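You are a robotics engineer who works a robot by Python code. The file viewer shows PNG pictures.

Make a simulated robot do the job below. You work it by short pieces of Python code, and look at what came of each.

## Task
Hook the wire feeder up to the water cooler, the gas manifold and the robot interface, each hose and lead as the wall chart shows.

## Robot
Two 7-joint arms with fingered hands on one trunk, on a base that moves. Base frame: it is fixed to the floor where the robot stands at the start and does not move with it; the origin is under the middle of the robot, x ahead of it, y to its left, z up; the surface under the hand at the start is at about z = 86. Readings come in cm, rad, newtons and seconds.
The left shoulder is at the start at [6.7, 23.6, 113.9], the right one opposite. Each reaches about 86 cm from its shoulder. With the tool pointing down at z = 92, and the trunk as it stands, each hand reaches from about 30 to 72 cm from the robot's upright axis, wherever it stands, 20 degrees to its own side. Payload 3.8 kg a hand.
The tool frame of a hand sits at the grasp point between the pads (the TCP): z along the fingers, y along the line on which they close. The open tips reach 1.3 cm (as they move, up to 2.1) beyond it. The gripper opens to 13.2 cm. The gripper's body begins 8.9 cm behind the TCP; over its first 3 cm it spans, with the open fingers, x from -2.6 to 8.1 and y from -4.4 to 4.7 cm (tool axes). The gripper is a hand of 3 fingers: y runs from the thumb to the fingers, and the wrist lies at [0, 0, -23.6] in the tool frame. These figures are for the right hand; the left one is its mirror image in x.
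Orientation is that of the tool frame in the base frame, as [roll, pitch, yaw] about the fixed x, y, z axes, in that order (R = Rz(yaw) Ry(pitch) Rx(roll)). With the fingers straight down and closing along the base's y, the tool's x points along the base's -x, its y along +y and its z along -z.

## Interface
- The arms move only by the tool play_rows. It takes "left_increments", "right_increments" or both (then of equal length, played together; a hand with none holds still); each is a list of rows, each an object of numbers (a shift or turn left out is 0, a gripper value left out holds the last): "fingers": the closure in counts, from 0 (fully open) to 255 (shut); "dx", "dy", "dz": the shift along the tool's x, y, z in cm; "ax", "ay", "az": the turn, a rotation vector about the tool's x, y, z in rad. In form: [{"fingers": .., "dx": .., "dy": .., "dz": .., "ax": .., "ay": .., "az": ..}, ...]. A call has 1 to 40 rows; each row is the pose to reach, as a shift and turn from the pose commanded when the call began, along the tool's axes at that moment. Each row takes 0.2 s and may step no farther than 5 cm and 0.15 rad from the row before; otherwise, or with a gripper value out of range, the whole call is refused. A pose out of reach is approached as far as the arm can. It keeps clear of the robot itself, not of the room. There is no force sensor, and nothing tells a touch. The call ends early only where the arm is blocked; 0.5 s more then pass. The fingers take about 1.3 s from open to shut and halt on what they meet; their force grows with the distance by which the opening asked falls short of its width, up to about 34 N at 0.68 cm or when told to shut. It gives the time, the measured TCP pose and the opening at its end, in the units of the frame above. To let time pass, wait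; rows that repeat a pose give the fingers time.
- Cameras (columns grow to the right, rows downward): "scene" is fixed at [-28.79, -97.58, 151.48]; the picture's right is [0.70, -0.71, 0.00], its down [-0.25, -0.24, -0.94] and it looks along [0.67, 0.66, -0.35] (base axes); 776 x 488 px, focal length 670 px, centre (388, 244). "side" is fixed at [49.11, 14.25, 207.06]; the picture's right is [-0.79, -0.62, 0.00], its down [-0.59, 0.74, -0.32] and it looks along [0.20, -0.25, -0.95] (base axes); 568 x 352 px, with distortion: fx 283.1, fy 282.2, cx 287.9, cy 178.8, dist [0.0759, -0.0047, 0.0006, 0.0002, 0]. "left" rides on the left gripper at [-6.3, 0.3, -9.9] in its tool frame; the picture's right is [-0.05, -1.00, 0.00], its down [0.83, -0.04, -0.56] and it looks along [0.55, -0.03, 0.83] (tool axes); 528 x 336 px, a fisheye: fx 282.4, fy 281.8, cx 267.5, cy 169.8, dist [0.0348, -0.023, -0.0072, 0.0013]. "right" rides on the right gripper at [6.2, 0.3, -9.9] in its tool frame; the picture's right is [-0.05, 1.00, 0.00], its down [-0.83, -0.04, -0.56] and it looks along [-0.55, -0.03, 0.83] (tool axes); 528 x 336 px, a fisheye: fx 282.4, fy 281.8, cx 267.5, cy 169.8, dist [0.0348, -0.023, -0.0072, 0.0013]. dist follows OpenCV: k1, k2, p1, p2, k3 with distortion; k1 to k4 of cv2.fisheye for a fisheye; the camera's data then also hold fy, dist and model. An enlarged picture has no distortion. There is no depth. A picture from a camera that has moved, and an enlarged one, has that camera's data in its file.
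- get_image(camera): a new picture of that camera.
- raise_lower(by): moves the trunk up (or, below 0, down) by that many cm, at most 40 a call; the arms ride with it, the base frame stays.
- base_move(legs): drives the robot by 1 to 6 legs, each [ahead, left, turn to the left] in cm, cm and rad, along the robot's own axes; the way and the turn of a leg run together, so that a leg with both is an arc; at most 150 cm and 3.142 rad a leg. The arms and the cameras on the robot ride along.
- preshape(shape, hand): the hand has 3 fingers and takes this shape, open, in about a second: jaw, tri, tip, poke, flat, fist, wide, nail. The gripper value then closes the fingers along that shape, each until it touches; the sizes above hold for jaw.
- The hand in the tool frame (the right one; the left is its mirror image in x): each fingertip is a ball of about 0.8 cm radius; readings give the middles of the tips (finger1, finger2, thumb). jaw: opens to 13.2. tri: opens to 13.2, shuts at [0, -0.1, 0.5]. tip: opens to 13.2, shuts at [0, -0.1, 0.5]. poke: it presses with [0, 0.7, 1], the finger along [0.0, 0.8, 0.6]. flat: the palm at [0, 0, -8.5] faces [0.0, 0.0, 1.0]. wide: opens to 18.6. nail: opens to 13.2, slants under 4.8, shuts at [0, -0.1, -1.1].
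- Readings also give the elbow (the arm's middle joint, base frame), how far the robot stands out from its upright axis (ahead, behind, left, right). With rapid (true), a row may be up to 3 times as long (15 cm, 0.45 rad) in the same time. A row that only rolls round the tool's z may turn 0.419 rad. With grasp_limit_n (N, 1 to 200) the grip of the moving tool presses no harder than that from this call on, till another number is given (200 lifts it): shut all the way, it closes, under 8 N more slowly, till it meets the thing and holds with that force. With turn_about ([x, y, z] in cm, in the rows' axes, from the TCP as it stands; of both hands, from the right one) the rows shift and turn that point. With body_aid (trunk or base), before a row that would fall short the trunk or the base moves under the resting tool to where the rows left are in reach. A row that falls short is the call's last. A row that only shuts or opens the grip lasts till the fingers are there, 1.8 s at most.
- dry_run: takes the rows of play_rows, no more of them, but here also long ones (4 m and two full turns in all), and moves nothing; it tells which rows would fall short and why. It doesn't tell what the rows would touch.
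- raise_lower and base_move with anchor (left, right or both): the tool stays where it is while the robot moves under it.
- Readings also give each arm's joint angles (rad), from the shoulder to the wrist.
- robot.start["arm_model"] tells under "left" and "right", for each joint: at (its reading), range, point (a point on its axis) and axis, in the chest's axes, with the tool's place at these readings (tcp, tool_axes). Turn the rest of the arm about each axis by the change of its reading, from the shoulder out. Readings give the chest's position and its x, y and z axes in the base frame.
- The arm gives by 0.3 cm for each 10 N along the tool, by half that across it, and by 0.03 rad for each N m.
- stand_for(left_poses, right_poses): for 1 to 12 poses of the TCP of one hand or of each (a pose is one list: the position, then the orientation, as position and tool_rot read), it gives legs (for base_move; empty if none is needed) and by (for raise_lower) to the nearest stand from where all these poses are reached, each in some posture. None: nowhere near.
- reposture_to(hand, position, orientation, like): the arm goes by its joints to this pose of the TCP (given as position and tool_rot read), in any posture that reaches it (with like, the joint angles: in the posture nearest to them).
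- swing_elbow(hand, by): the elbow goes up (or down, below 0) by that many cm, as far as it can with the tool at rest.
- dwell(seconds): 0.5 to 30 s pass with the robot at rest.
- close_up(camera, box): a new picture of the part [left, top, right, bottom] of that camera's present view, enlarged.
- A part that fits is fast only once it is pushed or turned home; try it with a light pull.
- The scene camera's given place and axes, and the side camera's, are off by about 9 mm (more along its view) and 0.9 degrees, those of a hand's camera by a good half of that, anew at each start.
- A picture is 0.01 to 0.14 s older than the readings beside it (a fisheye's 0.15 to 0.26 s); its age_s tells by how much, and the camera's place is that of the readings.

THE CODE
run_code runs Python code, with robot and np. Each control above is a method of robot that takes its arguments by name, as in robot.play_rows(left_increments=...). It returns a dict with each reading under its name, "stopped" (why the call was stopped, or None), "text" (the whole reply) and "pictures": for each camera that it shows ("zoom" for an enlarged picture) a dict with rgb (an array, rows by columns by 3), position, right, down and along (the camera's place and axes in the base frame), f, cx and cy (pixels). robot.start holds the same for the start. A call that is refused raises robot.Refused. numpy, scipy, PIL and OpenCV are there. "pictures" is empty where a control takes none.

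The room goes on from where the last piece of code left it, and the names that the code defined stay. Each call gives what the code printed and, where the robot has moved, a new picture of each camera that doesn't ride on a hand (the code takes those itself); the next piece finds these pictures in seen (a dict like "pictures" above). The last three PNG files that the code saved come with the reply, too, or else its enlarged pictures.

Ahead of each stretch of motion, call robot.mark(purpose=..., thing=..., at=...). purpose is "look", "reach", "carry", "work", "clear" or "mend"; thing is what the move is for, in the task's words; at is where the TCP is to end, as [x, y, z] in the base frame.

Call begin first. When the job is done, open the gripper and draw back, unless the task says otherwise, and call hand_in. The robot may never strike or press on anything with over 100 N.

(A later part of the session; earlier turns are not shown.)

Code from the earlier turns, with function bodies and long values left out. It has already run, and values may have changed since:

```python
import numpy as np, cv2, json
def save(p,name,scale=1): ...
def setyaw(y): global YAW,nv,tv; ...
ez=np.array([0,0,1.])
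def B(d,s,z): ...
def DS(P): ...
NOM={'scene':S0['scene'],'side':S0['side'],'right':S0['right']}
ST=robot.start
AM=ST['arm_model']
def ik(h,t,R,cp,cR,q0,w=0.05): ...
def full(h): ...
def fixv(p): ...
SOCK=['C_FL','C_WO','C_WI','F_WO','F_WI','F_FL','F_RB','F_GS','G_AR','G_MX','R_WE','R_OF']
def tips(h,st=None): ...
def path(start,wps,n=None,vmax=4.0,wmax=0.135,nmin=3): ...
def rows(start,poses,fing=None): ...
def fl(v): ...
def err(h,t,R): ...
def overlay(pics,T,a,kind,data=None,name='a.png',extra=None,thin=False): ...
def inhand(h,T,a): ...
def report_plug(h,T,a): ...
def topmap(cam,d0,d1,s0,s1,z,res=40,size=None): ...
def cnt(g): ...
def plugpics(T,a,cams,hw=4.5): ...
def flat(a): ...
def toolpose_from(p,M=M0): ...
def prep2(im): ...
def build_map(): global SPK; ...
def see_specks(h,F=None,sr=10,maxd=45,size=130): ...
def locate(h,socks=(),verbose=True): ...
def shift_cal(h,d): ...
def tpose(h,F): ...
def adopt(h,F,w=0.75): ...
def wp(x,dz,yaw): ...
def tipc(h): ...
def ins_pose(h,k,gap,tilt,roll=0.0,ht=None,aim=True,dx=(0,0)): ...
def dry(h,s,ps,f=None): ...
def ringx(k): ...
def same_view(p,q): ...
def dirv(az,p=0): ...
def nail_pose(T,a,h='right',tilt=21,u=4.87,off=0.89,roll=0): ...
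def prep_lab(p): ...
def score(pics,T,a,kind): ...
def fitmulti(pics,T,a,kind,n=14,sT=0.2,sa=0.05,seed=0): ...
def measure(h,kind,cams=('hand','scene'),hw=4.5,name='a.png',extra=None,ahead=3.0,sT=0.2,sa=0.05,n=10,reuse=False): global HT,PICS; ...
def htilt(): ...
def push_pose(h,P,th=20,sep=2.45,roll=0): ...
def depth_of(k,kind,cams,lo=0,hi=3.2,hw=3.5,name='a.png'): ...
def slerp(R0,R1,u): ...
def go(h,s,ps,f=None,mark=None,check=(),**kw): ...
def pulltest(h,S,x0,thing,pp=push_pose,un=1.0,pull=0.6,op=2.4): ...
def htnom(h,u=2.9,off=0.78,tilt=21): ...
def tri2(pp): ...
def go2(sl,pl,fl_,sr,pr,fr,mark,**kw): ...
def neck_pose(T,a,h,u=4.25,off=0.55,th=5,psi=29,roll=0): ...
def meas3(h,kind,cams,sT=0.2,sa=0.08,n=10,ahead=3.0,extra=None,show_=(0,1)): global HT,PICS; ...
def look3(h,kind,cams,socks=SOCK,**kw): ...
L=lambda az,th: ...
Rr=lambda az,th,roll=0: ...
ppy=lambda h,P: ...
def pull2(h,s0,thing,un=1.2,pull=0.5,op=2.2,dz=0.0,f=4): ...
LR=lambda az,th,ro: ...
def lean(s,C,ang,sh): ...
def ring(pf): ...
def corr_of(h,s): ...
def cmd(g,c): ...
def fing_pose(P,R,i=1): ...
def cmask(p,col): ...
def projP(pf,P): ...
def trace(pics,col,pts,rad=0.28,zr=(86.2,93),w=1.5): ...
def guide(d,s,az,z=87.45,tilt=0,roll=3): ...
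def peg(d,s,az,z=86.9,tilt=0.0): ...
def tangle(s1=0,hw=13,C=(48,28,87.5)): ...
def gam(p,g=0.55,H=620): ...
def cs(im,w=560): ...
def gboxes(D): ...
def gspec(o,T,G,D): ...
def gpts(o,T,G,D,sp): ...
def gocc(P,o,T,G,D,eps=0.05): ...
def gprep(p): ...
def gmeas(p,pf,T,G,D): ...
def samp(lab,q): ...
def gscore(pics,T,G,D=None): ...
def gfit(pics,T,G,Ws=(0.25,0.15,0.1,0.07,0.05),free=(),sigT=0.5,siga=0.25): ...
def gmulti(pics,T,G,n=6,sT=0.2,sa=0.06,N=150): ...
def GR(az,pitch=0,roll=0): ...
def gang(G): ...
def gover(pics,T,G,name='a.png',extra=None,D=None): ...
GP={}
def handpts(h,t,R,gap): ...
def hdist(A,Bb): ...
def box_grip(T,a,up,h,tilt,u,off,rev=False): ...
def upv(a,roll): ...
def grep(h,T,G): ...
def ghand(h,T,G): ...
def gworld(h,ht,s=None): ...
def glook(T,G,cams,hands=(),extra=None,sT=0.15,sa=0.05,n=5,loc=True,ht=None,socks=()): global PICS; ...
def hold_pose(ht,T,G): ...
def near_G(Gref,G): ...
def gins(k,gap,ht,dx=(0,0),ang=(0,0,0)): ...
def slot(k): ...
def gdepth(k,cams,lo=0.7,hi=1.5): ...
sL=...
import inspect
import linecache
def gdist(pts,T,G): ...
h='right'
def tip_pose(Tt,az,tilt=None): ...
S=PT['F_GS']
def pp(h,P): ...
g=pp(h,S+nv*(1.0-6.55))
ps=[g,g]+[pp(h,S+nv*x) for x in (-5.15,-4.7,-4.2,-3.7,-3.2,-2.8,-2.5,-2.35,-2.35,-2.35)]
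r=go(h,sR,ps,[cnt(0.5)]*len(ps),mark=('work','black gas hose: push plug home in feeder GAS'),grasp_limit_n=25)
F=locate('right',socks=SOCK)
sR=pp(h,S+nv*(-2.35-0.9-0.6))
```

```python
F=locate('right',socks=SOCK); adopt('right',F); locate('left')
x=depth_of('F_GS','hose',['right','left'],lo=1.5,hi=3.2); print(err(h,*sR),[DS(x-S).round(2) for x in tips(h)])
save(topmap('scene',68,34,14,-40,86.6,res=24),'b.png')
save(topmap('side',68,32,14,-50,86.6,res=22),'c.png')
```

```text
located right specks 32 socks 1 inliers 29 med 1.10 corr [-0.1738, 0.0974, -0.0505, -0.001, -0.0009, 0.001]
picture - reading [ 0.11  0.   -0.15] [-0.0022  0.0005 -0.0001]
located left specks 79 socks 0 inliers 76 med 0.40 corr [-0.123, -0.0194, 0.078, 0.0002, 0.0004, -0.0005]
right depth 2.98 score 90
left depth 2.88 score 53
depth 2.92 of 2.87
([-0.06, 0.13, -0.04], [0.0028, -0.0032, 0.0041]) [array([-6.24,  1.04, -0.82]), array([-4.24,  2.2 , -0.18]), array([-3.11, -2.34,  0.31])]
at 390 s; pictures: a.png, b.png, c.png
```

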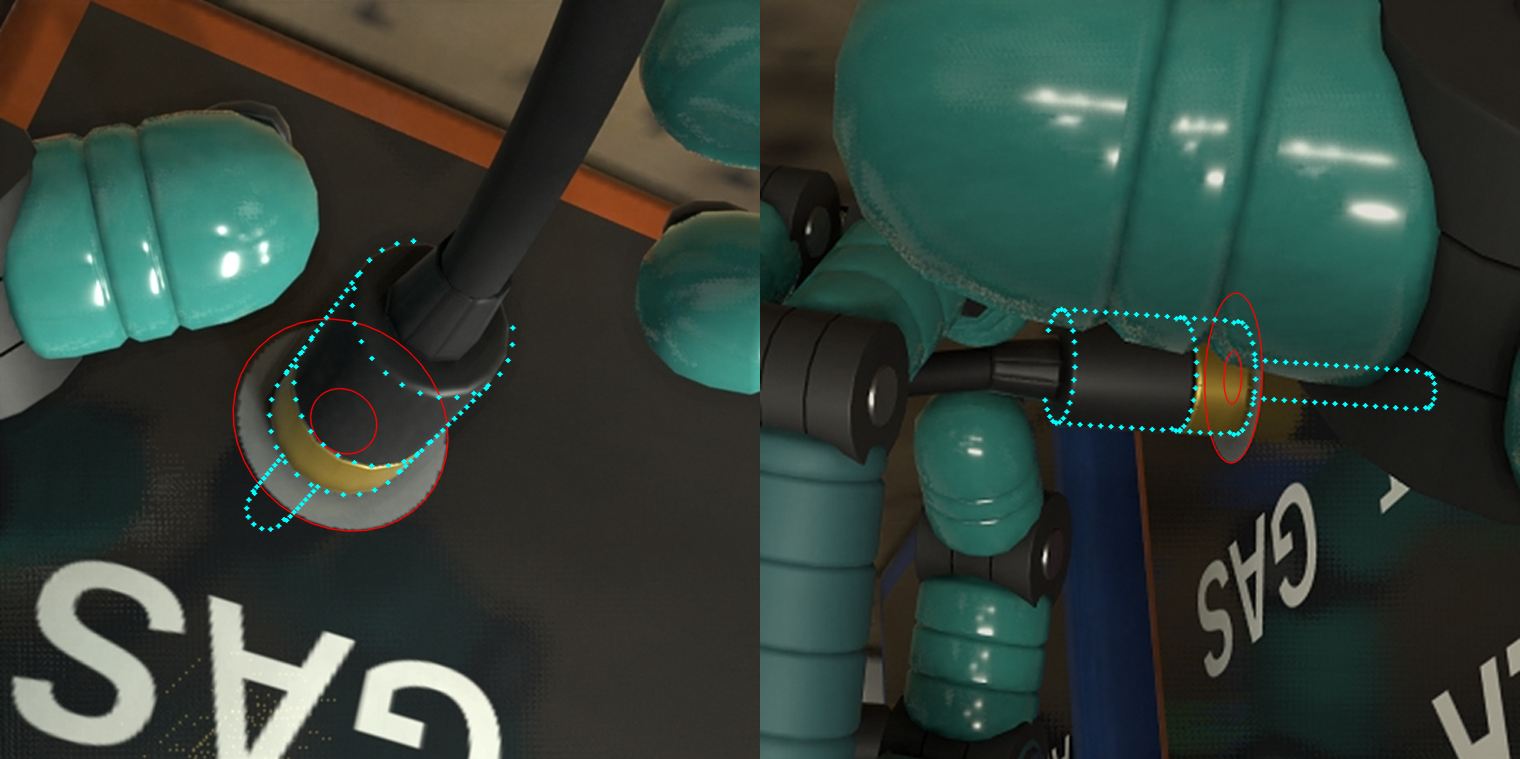

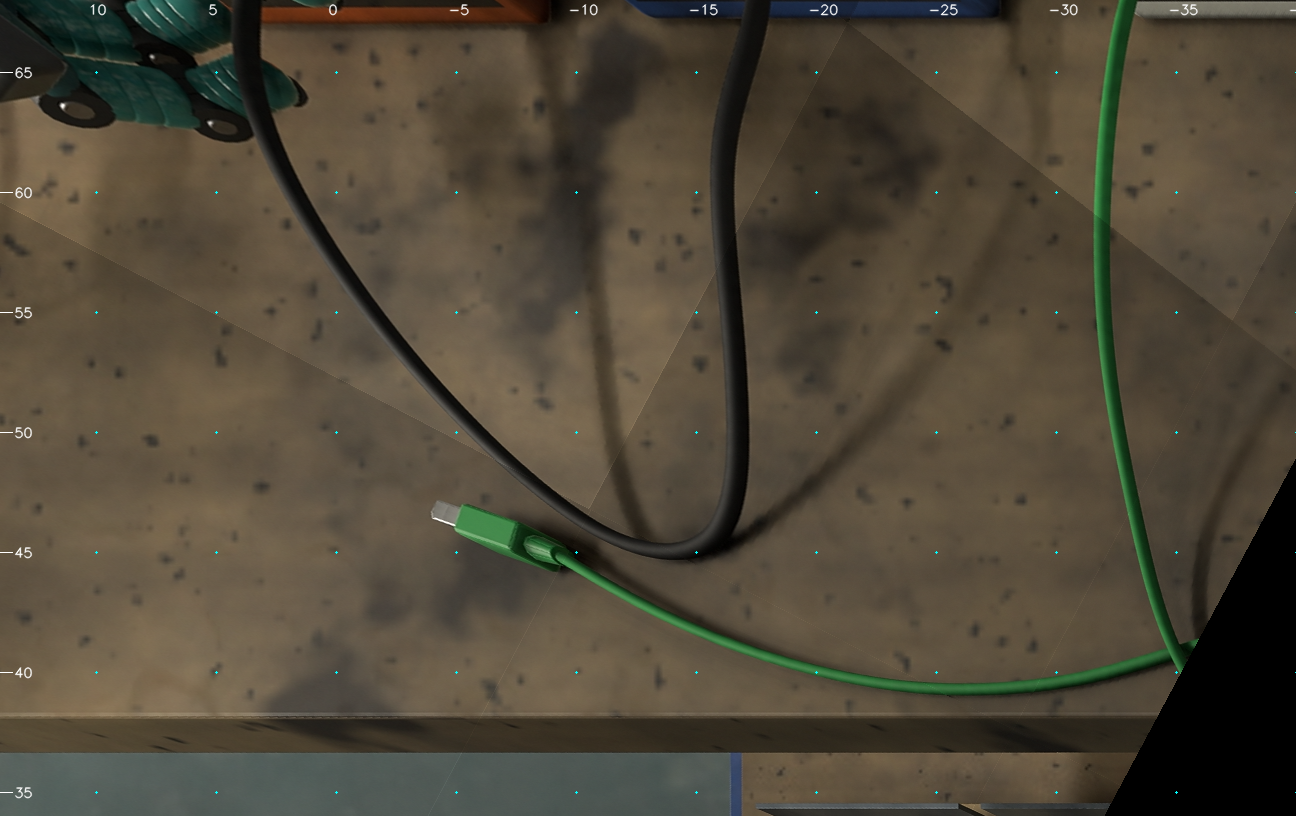

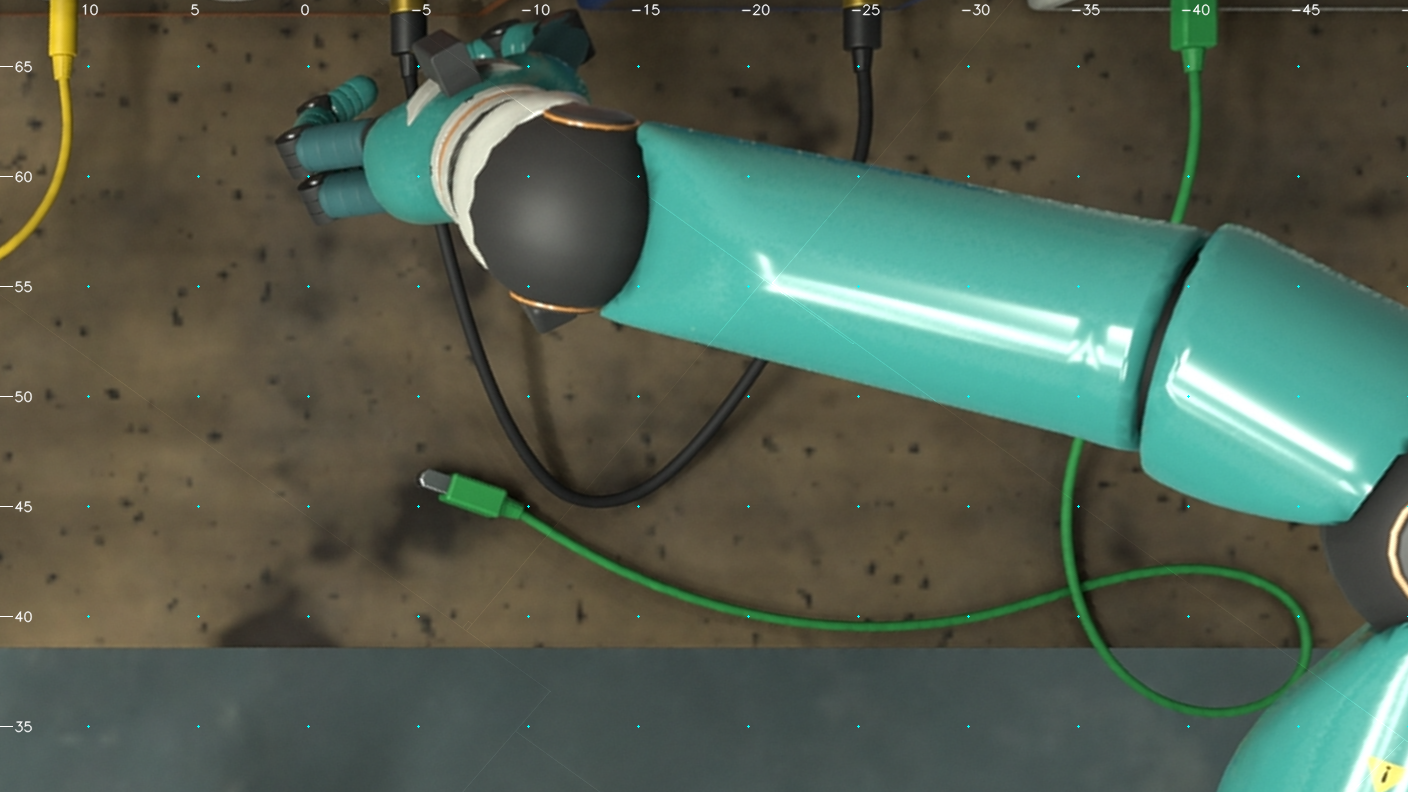

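```python
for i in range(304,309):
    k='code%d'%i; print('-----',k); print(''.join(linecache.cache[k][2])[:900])
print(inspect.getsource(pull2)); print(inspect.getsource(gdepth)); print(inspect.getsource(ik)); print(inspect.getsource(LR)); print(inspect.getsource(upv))
cs=DS(fixv(NOM['scene'])['position']); cd=DS(fixv(NOM['side'])['position']); print(cs,cd)
sc=np.array([(62,2.9),(58,0.8),(55,-1.3),(52,-3.9),(50,-5.7),(48,-7.7),(46,-10.8),(45,-14)]); sd=np.array([(57,-6.2),(54,-6.9),(52,-7.5),(50,-8.3),(48,-9.3),(46,-10.9),(45.3,-13)])
from scipy.interpolate import interp1d
U=np.linspace(0,1,400); scI=interp1d(np.linspace(0,1,len(sc)),sc,axis=0)(U)
HB=[]
for p in sd:
    best=None
    for z in np.arange(86.3,91.5,0.02):
        P=cd+(np.array([*p,86.6])-cd)*(z-cd[2])/(86.6-cd[2]); Q=cs+(P-cs)*(86.6-cs[2])/(z-cs[2]); d=np.linalg.norm(scI-Q[:2],axis=1).min()
        if best is None or d<best[0]: best=(d,P)
    HB.append(best[1]); print(best[1].round(1),round(best[0],2))
HB=np.array(HB)
```

```text
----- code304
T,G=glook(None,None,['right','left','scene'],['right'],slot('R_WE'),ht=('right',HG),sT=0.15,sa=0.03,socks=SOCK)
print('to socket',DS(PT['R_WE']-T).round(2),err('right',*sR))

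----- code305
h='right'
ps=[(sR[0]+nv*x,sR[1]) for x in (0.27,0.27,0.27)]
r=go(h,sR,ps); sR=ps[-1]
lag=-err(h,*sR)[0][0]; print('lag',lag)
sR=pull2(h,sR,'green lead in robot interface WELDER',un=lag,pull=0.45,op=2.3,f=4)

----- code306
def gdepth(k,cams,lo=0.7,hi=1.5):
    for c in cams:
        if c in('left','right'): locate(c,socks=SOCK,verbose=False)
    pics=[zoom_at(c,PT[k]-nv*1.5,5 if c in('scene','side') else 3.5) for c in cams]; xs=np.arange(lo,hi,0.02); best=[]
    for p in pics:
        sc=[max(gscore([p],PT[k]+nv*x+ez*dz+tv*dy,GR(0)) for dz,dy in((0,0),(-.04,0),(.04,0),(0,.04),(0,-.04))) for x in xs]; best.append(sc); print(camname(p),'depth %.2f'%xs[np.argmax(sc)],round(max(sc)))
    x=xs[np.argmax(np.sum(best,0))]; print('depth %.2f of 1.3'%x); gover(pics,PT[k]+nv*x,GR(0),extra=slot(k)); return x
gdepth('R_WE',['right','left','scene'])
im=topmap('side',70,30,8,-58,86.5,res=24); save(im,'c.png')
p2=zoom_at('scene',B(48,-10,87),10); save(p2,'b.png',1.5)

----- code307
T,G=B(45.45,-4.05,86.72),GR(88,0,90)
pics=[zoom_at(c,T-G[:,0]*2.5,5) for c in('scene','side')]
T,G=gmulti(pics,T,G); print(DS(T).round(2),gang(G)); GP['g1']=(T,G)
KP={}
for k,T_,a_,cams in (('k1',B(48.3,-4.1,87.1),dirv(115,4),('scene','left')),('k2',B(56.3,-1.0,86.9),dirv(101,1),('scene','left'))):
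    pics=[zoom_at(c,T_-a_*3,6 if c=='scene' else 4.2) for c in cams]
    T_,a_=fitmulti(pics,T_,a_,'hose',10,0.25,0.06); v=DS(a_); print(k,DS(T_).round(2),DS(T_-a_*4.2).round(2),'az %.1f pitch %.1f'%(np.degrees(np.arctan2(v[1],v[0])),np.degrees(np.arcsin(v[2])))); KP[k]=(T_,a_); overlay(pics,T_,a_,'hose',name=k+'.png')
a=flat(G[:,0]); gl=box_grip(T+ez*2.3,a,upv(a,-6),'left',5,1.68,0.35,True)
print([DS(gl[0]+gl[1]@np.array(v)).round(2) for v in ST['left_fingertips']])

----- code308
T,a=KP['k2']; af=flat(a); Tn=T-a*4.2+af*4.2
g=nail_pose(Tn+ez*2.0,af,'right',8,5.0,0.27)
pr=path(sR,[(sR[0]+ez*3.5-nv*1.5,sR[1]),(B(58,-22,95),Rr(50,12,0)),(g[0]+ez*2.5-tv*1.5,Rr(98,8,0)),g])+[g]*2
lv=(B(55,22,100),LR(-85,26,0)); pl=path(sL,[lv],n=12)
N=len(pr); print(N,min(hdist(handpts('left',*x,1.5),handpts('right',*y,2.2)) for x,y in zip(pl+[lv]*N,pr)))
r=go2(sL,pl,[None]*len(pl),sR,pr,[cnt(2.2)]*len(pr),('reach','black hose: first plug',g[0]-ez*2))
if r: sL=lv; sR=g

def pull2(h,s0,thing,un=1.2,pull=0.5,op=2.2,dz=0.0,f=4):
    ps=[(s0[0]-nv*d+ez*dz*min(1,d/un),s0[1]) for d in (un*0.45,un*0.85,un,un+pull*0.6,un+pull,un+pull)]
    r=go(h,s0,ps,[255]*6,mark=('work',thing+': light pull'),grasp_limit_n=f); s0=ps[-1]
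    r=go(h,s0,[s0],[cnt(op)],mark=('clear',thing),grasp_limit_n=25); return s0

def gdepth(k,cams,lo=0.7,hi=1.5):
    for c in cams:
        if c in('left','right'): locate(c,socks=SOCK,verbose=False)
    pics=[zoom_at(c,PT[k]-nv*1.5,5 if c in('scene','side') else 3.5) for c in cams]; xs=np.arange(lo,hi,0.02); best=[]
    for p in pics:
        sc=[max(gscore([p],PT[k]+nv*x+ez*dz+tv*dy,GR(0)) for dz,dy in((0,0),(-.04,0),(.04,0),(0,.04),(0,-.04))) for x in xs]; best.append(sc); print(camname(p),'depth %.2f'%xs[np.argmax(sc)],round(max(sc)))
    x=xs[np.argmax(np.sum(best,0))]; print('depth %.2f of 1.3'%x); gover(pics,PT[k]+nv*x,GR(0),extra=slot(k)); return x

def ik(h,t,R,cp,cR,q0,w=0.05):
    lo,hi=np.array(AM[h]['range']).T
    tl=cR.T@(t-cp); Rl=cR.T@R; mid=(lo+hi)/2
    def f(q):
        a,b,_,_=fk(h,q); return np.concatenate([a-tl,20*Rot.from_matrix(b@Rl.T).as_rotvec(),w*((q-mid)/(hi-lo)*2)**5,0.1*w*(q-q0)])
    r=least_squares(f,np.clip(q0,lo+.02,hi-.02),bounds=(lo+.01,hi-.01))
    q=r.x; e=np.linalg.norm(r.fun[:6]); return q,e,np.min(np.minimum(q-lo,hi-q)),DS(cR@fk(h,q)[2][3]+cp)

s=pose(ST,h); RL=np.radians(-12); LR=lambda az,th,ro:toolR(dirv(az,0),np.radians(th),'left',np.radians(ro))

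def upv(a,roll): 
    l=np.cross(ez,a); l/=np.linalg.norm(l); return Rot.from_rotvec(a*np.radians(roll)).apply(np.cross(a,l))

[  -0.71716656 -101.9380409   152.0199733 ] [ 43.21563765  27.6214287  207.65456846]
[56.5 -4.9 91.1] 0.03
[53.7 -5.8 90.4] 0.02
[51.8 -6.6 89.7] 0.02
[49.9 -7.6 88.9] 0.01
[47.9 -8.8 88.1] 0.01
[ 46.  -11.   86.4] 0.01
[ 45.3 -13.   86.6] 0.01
at 390 s; pictures: none, as the robot has not moved
```

```python
T,G=glook(*GP['g1'],['scene','side'],sT=0.08,sa=0.03,loc=False); print(DS(T).round(2),gang(G)); GP['g1']=(T,G)
a=flat(G[:,0])
for ro in (3,-3):
    u_=upv(a,ro); t,R=box_grip(T,a,u_,'left',5,1.68,0.36,True); print(ro,[DS(t+R@np.array(v)).round(2) for v in ST['left_fingertips']])
gl0=box_grip(T,a,upv(a,-3),'left',5,1.68,0.36,True)
HGl=(gl0[1].T@(T-gl0[0]),gl0[1].T@G); r0=gang(G)[2]
for az,Tho in ((20,B(53,4,95)),(30,B(53,3,95)),(30,B(55,2,95))):
    Gho=GR(az,0,r0-45); gl=hold_pose(HGl,Tho,Gho)
    gr=box_grip(Tho,Gho[:,0],upv(Gho[:,0],45),'right',17.5,3.5,0.08); HGr=(gr[1].T@(Tho-gr[0]),gr[1].T@GR(az,0,45))
    wr=(B(55,-19,99),Rr(25,18,35))
    Ls=[(gl0[0]+ez*2.3,gl0[1]),gl0,gl,gl,gl,(B(55,22,100),LR(-85,26,0)),(B(55,22,100),LR(-85,26,0)),(B(55,22,100),LR(-85,26,0))]
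    Rs=[wr,wr,wr,(gr[0]-gr[1][:,2]*3.5,gr[1]),gr,gr,gins('F_RB',1.1,HGr),gins('F_RB',-2.3,HGr)]
    d=robot.dry_run(left_increments=rows(sL,Ls),right_increments=rows(sR,Rs)); print(az,d['text'][:600])
print(AM['right']['range'])
```

```text
scores [220, 220, 220, 220, 220] spread [0.0, 0.0, 0.01, 0.01, 0.01]
[46.31 -5.05 86.77] [71.   0.6 90.5]
3 [array([44.59, -4.96, 86.97]), array([43.86, -7.19, 87.17]), array([47.44, -7.29, 87.01])]
-3 [array([44.58, -4.95, 86.79]), array([43.83, -7.18, 87.  ]), array([47.41, -7.28, 87.2 ])]
20 every row is in reach
left fingertips at the last pose, as now bent (base frame): [[57.7, 7.7, 100.3], [57.3, 5.5, 101.4], [60.9, 6.0, 100.9]]
right fingertips at the last pose, as now bent (base frame): [[64.2, -11.9, 90.6], [66.4, -12.5, 91.3], [64.0, -16.4, 91.1]]
30 every row is in reach
left fingertips at the last pose, as now bent (base frame): [[57.7, 7.7, 100.3], [57.3, 5.5, 101.4], [60.9, 6.0, 100.9]]
right fingertips at the last pose, as now bent (base frame): [[64.2, -11.9, 90.6], [66.4, -12.5, 91.3], [64.0, -16.4, 91.1]]
30 every row is in reach
left fingertips at the last pose, as now bent (base frame): [[57.7, 7.7, 100.3], [57.3, 5.5, 101.4], [60.9, 6.0, 100.9]]
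right fingertips at the last pose, as now bent (base frame): [[64.2, -11.9, 90.6], [66.4, -12.5, 91.3], [64.0, -16.4, 91.1]]
[[-1.15192, 2.96706], [-0.40143, 2.56563], [-2.56563, 2.56563], [0.03491, 2.51327], [-2.86234, 2.86234], [-2.00713, 2.00713], [-3.00197, 3.00197]]
at 390 s; pictures: scene, side, a.png
```

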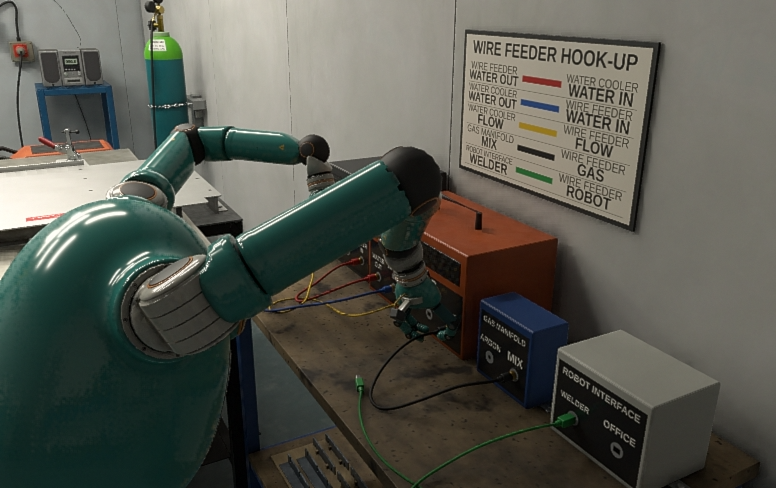

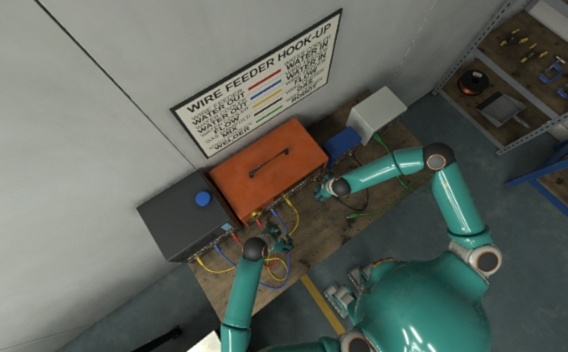

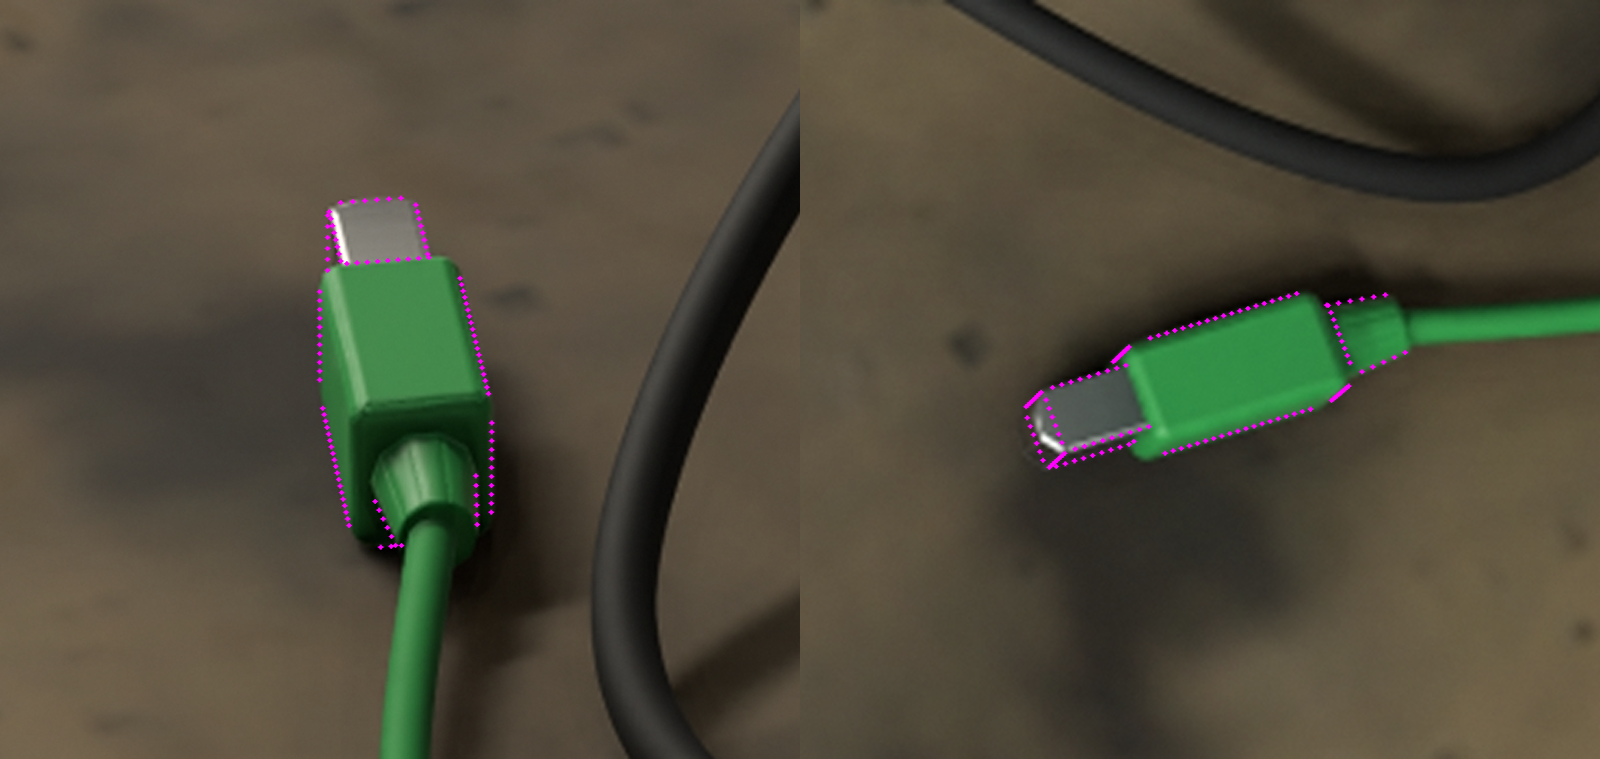

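```python
T,G=GP['g1']; a=flat(G[:,0])
gl0=box_grip(T,a,upv(a,-1.5),'left',5,1.68,0.42,True); hovL=(gl0[0]+ez*2.7,gl0[1])
wr=(B(56.5,-17,98.5),Rr(28,18,30))
pr=path(sR,[(sR[0]+ez*3.4-nv*1.2,sR[1]),wr],vmax=3.5)
pl=[sL]*2+path(sL,[(B(49,6,95),LR(-98,13,0)),hovL],vmax=3.6)+[hovL]*2
N=len(pl); prr=pr+[wr]*(N-len(pr)); print(N,len(pr),[hdist(handpts('left',*x,2.0),handpts('right',*y,2.5))[0] for x,y in zip(pl,prr)], hdist(handpts('left',*gl0,2.0),handpts('right',*wr,2.3)))
print([round(float((handpts('right',*p,2.5)[0]@nv+handpts('right',*p,2.5)[1]).max()),1) for p in pr])
go2(sL,pl,[cnt(2.0)]*N,sR,prr,[None]*N,None)
```

```text
16 9 [np.float64(19.69), np.float64(18.86), np.float64(18.31), np.float64(18.18), np.float64(18.35), np.float64(19.01), np.float64(19.63), np.float64(19.19), np.float64(16.87), np.float64(13.85), np.float64(10.8), np.float64(8.35), np.float64(7.09), np.float64(6.73), np.float64(6.73), np.float64(6.73)] (np.float64(7.59), 63, 6)
[65.6, 64.9, 64.0, 63.2, 62.4, 61.5, 60.7, 60.0, 59.9]
ok 16
at 390 s; pictures: scene, side
```

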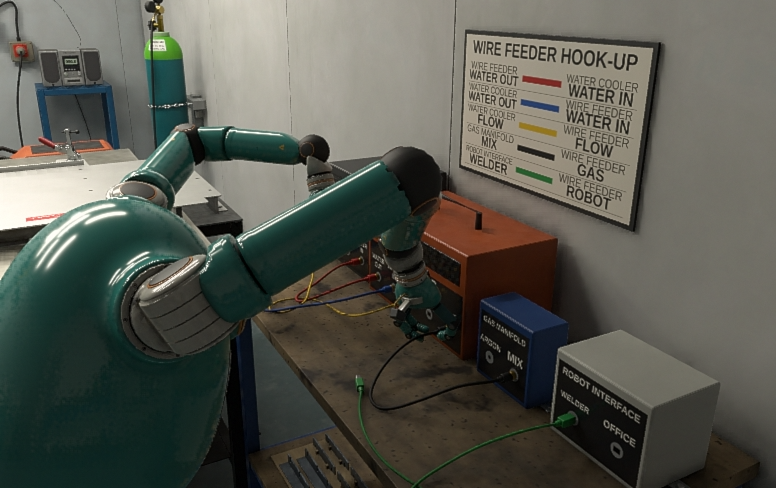

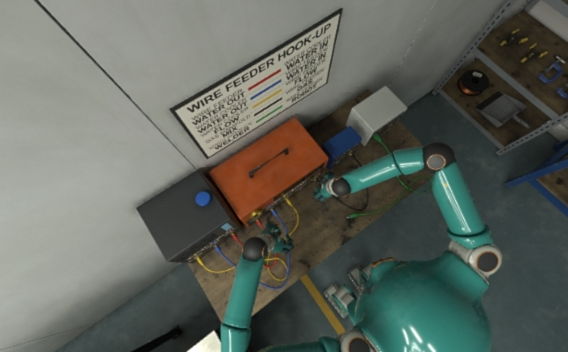

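```python
r=go2(sL,pl,[cnt(2.0)]*N,sR,prr,[None]*N,('reach','green lead: its second plug',gl0[0]))
if r: sL=hovL; sR=wr
```

```text
t=393.4 left stopped: None DS [45.78 -6.72 88.59] gap 1.97 q [ 1.98  0.5  -1.47  1.82 -1.52  1.3   1.4 ] elbow [ 48.  25. 117.] tips [[-1.19, 1.84, -1.12], [1.19, 1.76, -1.1], [-0.04, -1.93, -1.22]]
([0.06, 0.01, -0.14], [-0.0005, 0.0009, -0.0039])
t=393.4 right stopped: None DS [ 56.6  -16.83  98.4 ] gap 2.46 q [ 2.12  1.51 -1.82  1.89 -0.8   0.92  1.66] elbow [ 32. -48. 125.] tips [[1.18, 2.17, -1.14], [-1.21, 2.15, -1.04], [-0.05, -2.41, -1.13]]
([0.1, 0.17, -0.1], [-0.0036, -0.0045, 0.0057])
at 393 s; pictures: scene, side
```

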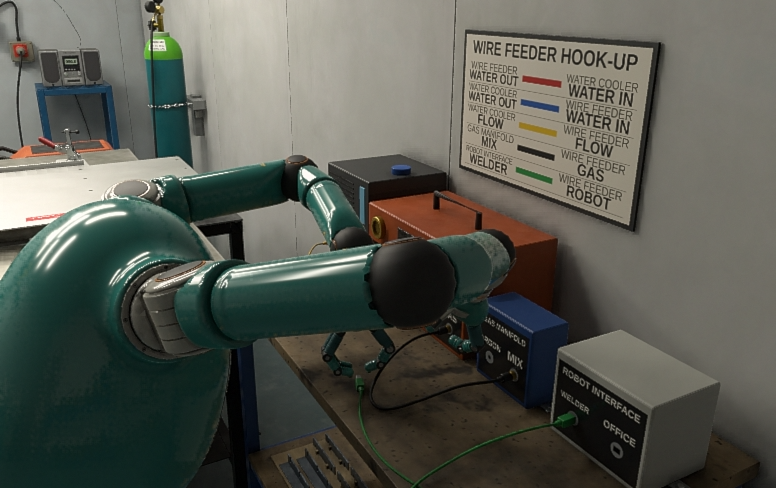

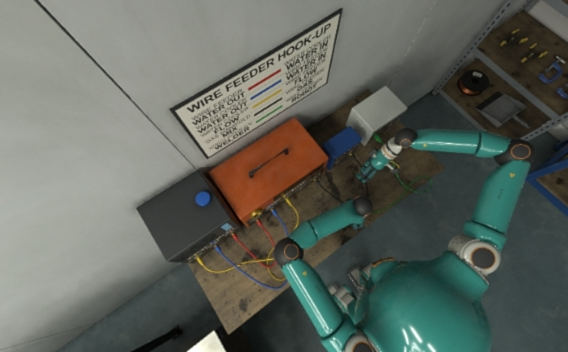

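```python
T,G=glook(*GP['g1'],['left','scene'],['left'],tipc('left'),sT=0.1,sa=0.04); print(err('left',*sL))
save(full('left'),'b.png',2.4)
```

```text
picture - reading [-0.07  0.04  0.08] [ 0.0012 -0.0007 -0.    ]
scores [224, 224, 224, 224, 224] spread [0.0, 0.0, 0.0, 0.01, 0.01]
tip [46.36 -4.96 86.69] az,pitch,roll [70.9  0.1 91. ] | left on broad faces: tilt -5.1 yaw 0.2 skew 2.5
   u 0.55 lat 1.82 above 2.97   u 2.92 lat 1.75 above 3.17   u 1.70 lat -1.95 above 3.18
([0.01, 0.04, -0.08], [-0.0005, 0.0009, -0.0039])
at 393 s; pictures: a.png, b.png
```

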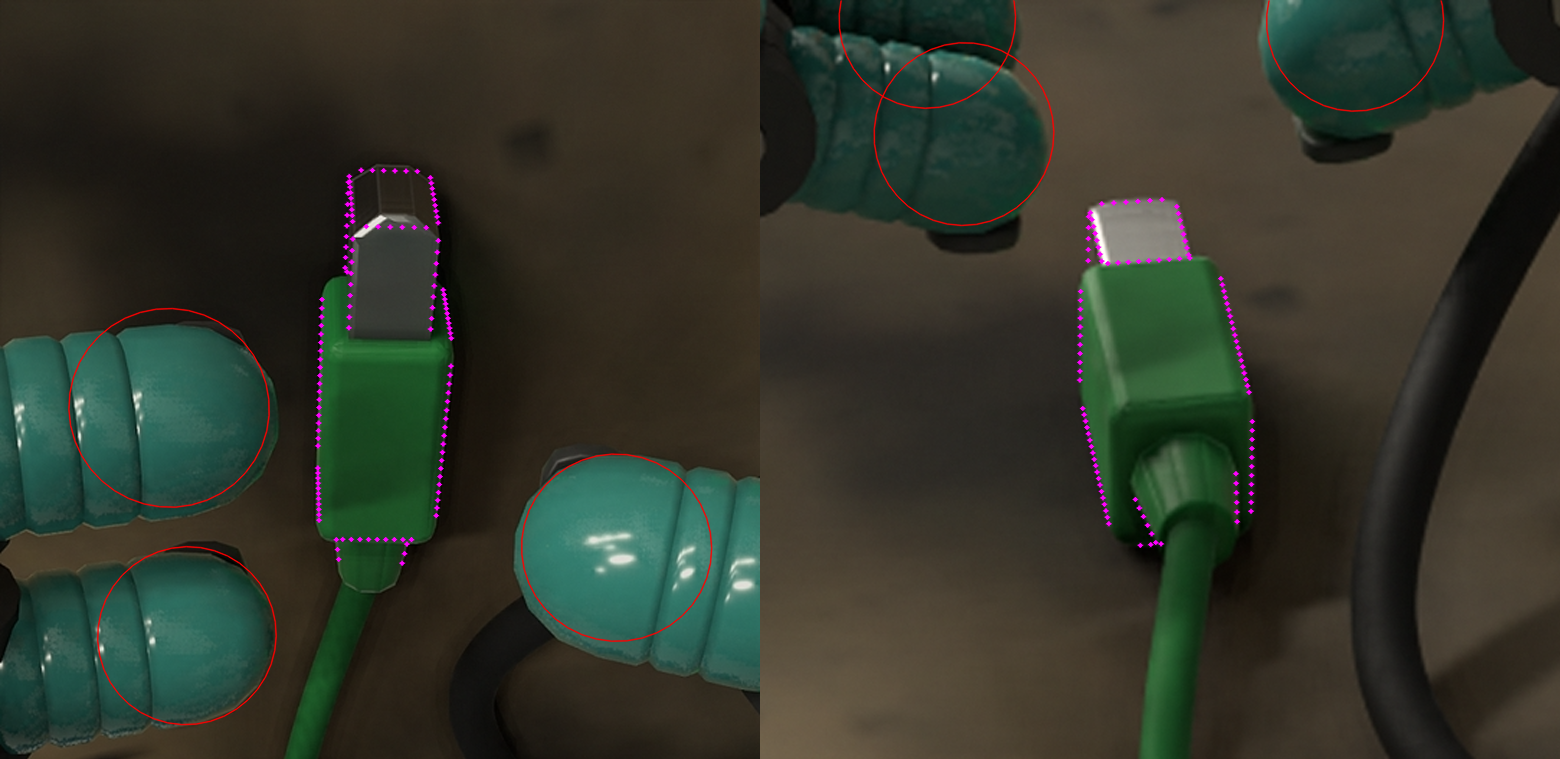

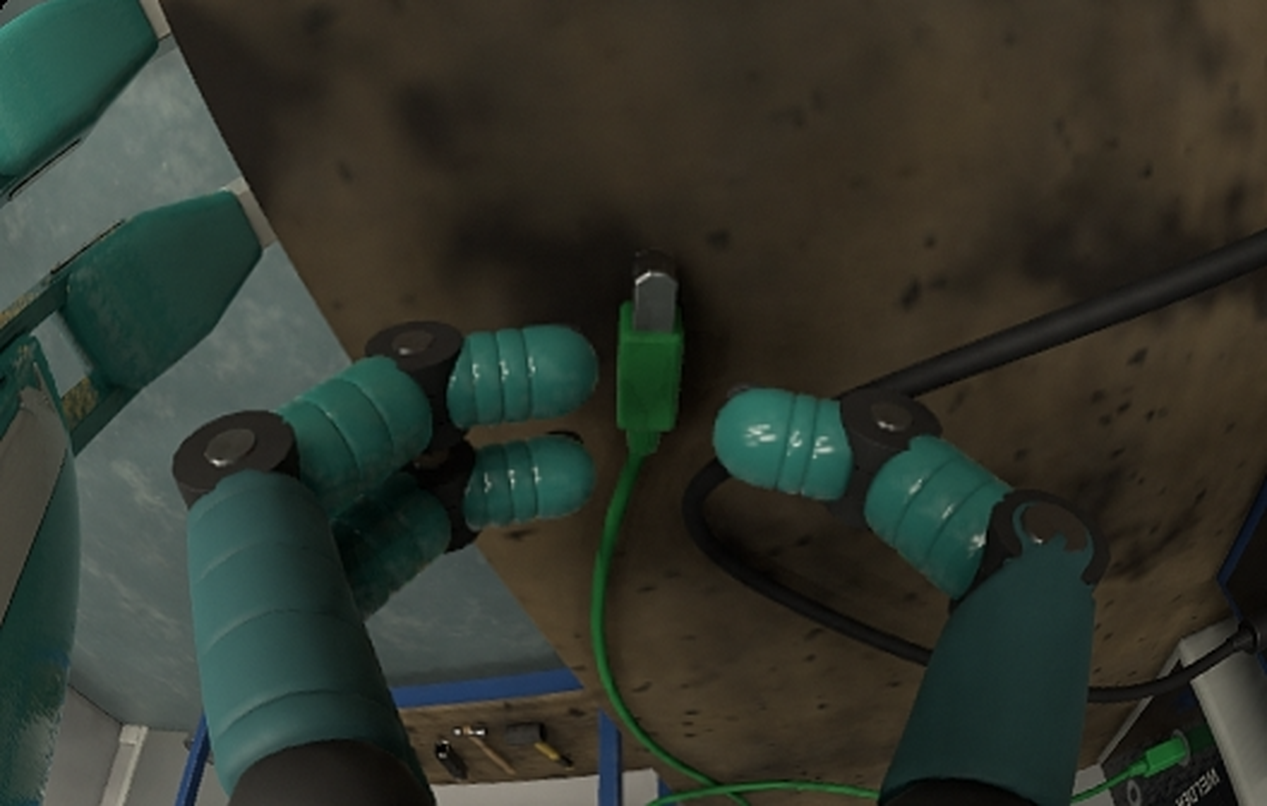

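```python
h='left'; c=corr_of(h,sL); a=flat(G[:,0]); GP['g1']=(T,G)
g=cmd(box_grip(T,a,upv(a,-0.8),h,5,1.68,0.42,True),c); print(DS(g[0]-sL[0]).round(2))
ps=path(sL,[g],n=5)
r=go(h,sL,ps,mark=('reach','green lead: its second plug'))
if r: sL=g
```

```text
[ 0.03  0.05 -2.7 ]
t=394.7 left stopped: None DS [45.9  -6.63 85.8 ] gap 2.01 q [ 1.94  0.48 -1.51  1.8  -1.56  1.26  1.4 ] elbow [ 48.  25. 116.] tips [[-1.19, 1.84, -1.12], [1.19, 1.76, -1.1], [-0.04, -1.93, -1.22]]
([0.14, 0.05, -0.23], [-0.0014, -0.0026, 0.0034])
at 395 s; pictures: scene, side
```

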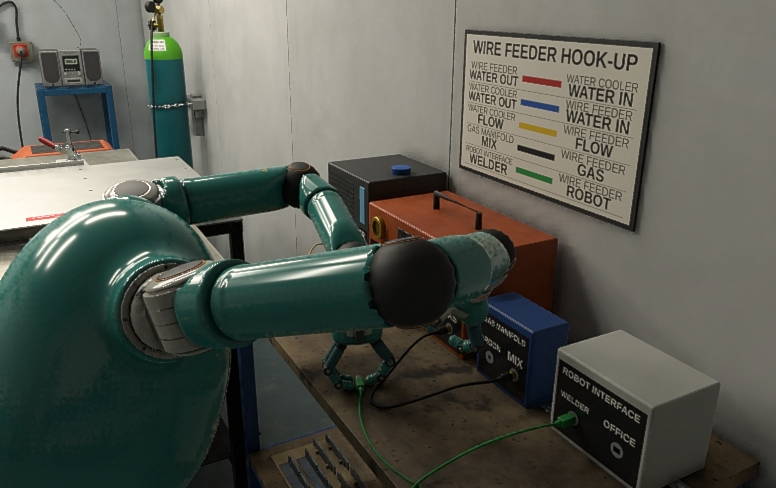

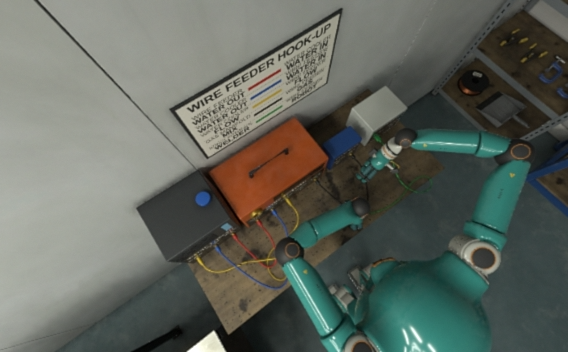

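```python
T,G=glook(*GP['g1'],['left','scene'],['left'],tipc('left'),sT=0.06,sa=0.03,n=3); print(err('left',*sL))
save(full('left'),'b.png',2.4)
```

```text
picture - reading [-0.16 -0.09  0.34] [-0.0009 -0.0009 -0.001 ]
scores [225, 224, 224, 224] spread [0.0, 0.01, 0.01, 0.01]
tip [46.37 -4.98 86.69] az,pitch,roll [70.8  0.1 91. ] | left on broad faces: tilt -5.0 yaw -0.6 skew 2.0
   u 0.55 lat 1.85 above 0.38   u 2.92 lat 1.75 above 0.56   u 1.65 lat -1.93 above 0.57
([0.03, -0.02, 0.02], [-0.0014, -0.0026, 0.0034])
at 395 s; pictures: a.png, b.png
```

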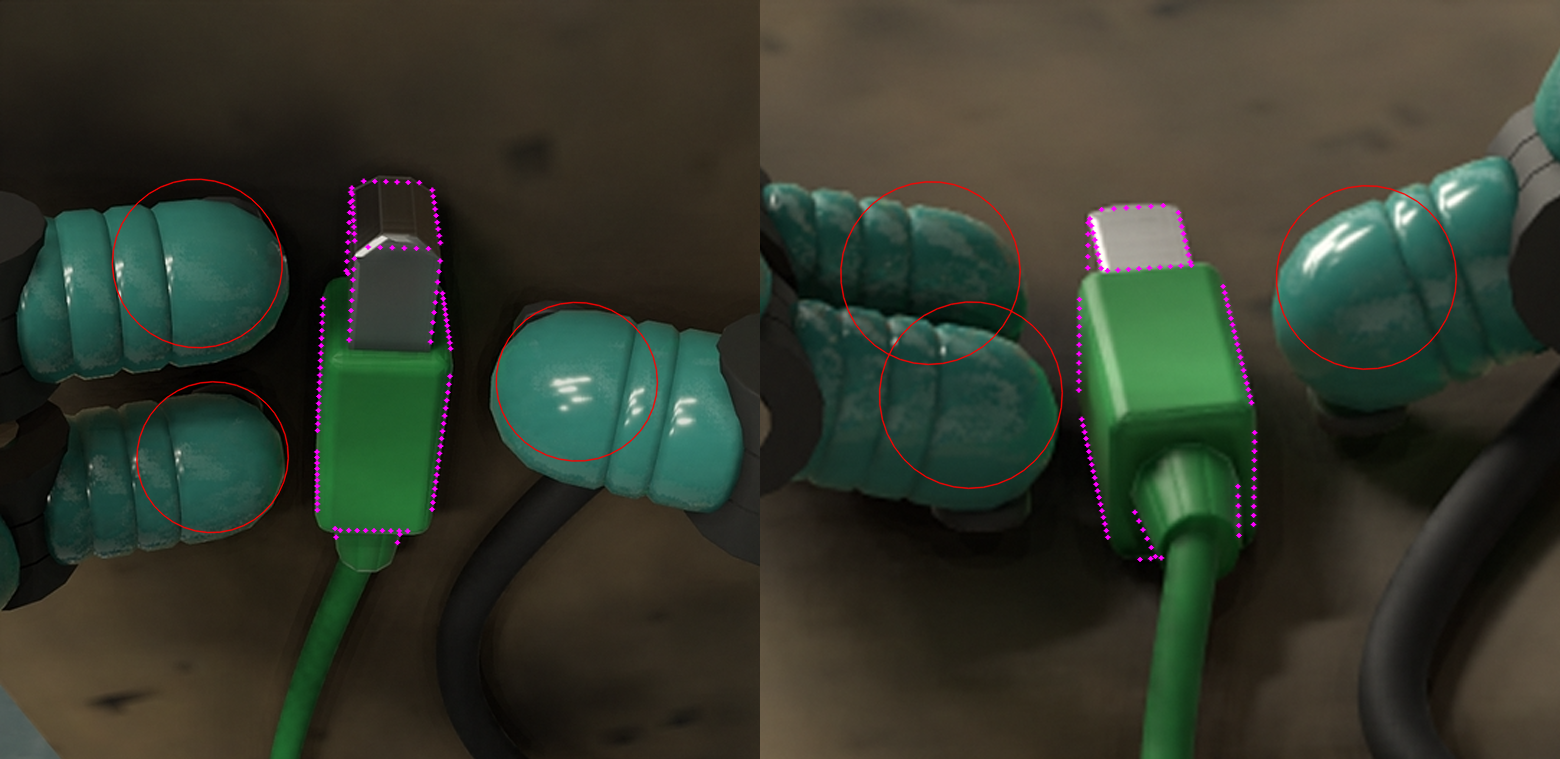

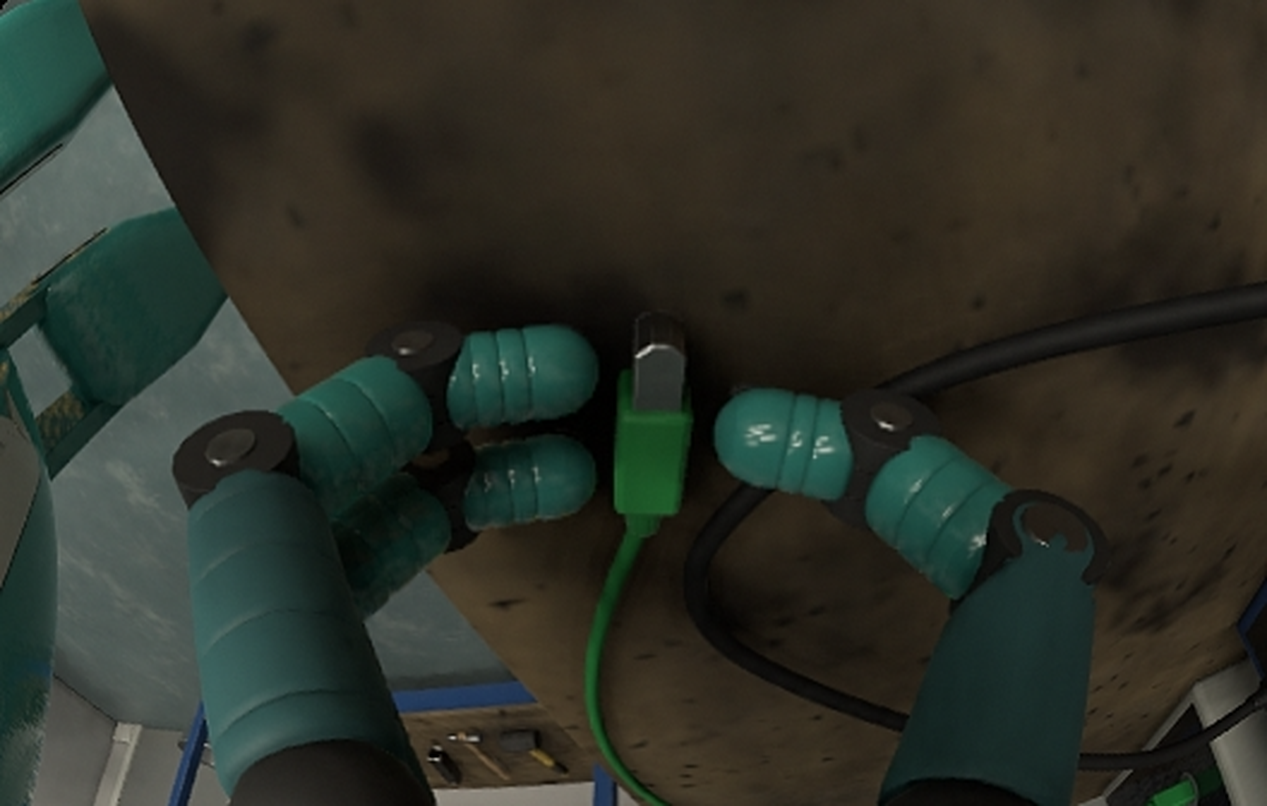

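```python
g=(sL[0]-ez*0.06,sL[1])
r=go(h,sL,[g,g],[None,255],grasp_limit_n=8)
if r: sL=g
```

```text
t=396.0 left stopped: None DS [45.71 -6.73 85.81] gap 0.81 q [ 1.94  0.48 -1.51  1.8  -1.56  1.25  1.4 ] elbow [ 48.  25. 116.] tips [[-1.28, 0.99, -1.11], [1.15, 1.07, -1.16], [0.05, -1.51, -1.16]]
([-0.04, -0.06, -0.16], [0.0018, -0.0026, 0.0003])
at 396 s; pictures: scene, side
```

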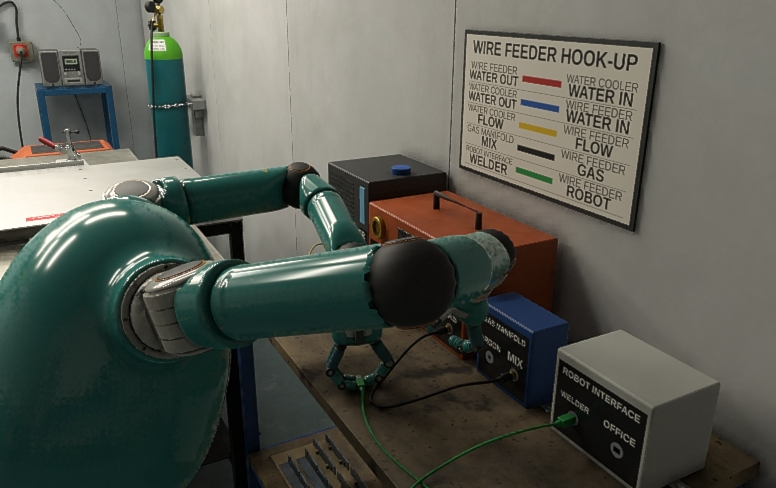

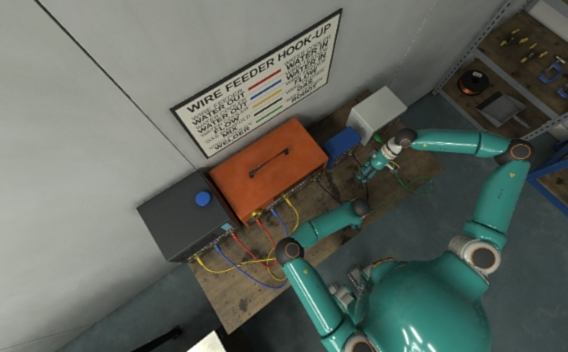

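```python
T,G=glook(T,G,['left','scene'],['left'],tipc('left'),sT=0.1,sa=0.05); print(err('left',*sL)); HG=ghand('left',T,G)
```

```text
picture - reading [-0.04  0.01  0.02] [-0.0038  0.0003  0.0012]
scores [173, 173, 173, 173, 172] spread [0.0, 0.01, 0.01, 0.01, 0.02]
tip [46.45 -5.03 86.69] az,pitch,roll [71.2 -0.8 88.3] | left on broad faces: tilt -4.1 yaw 0.1 skew -0.8
   u 0.49 lat 1.18 above 0.13   u 2.91 lat 1.27 above 0.35   u 1.81 lat -1.31 above 0.28
([-0.08, -0.05, -0.15], [0.0018, -0.0026, 0.0003])
at 396 s; pictures: a.png
```

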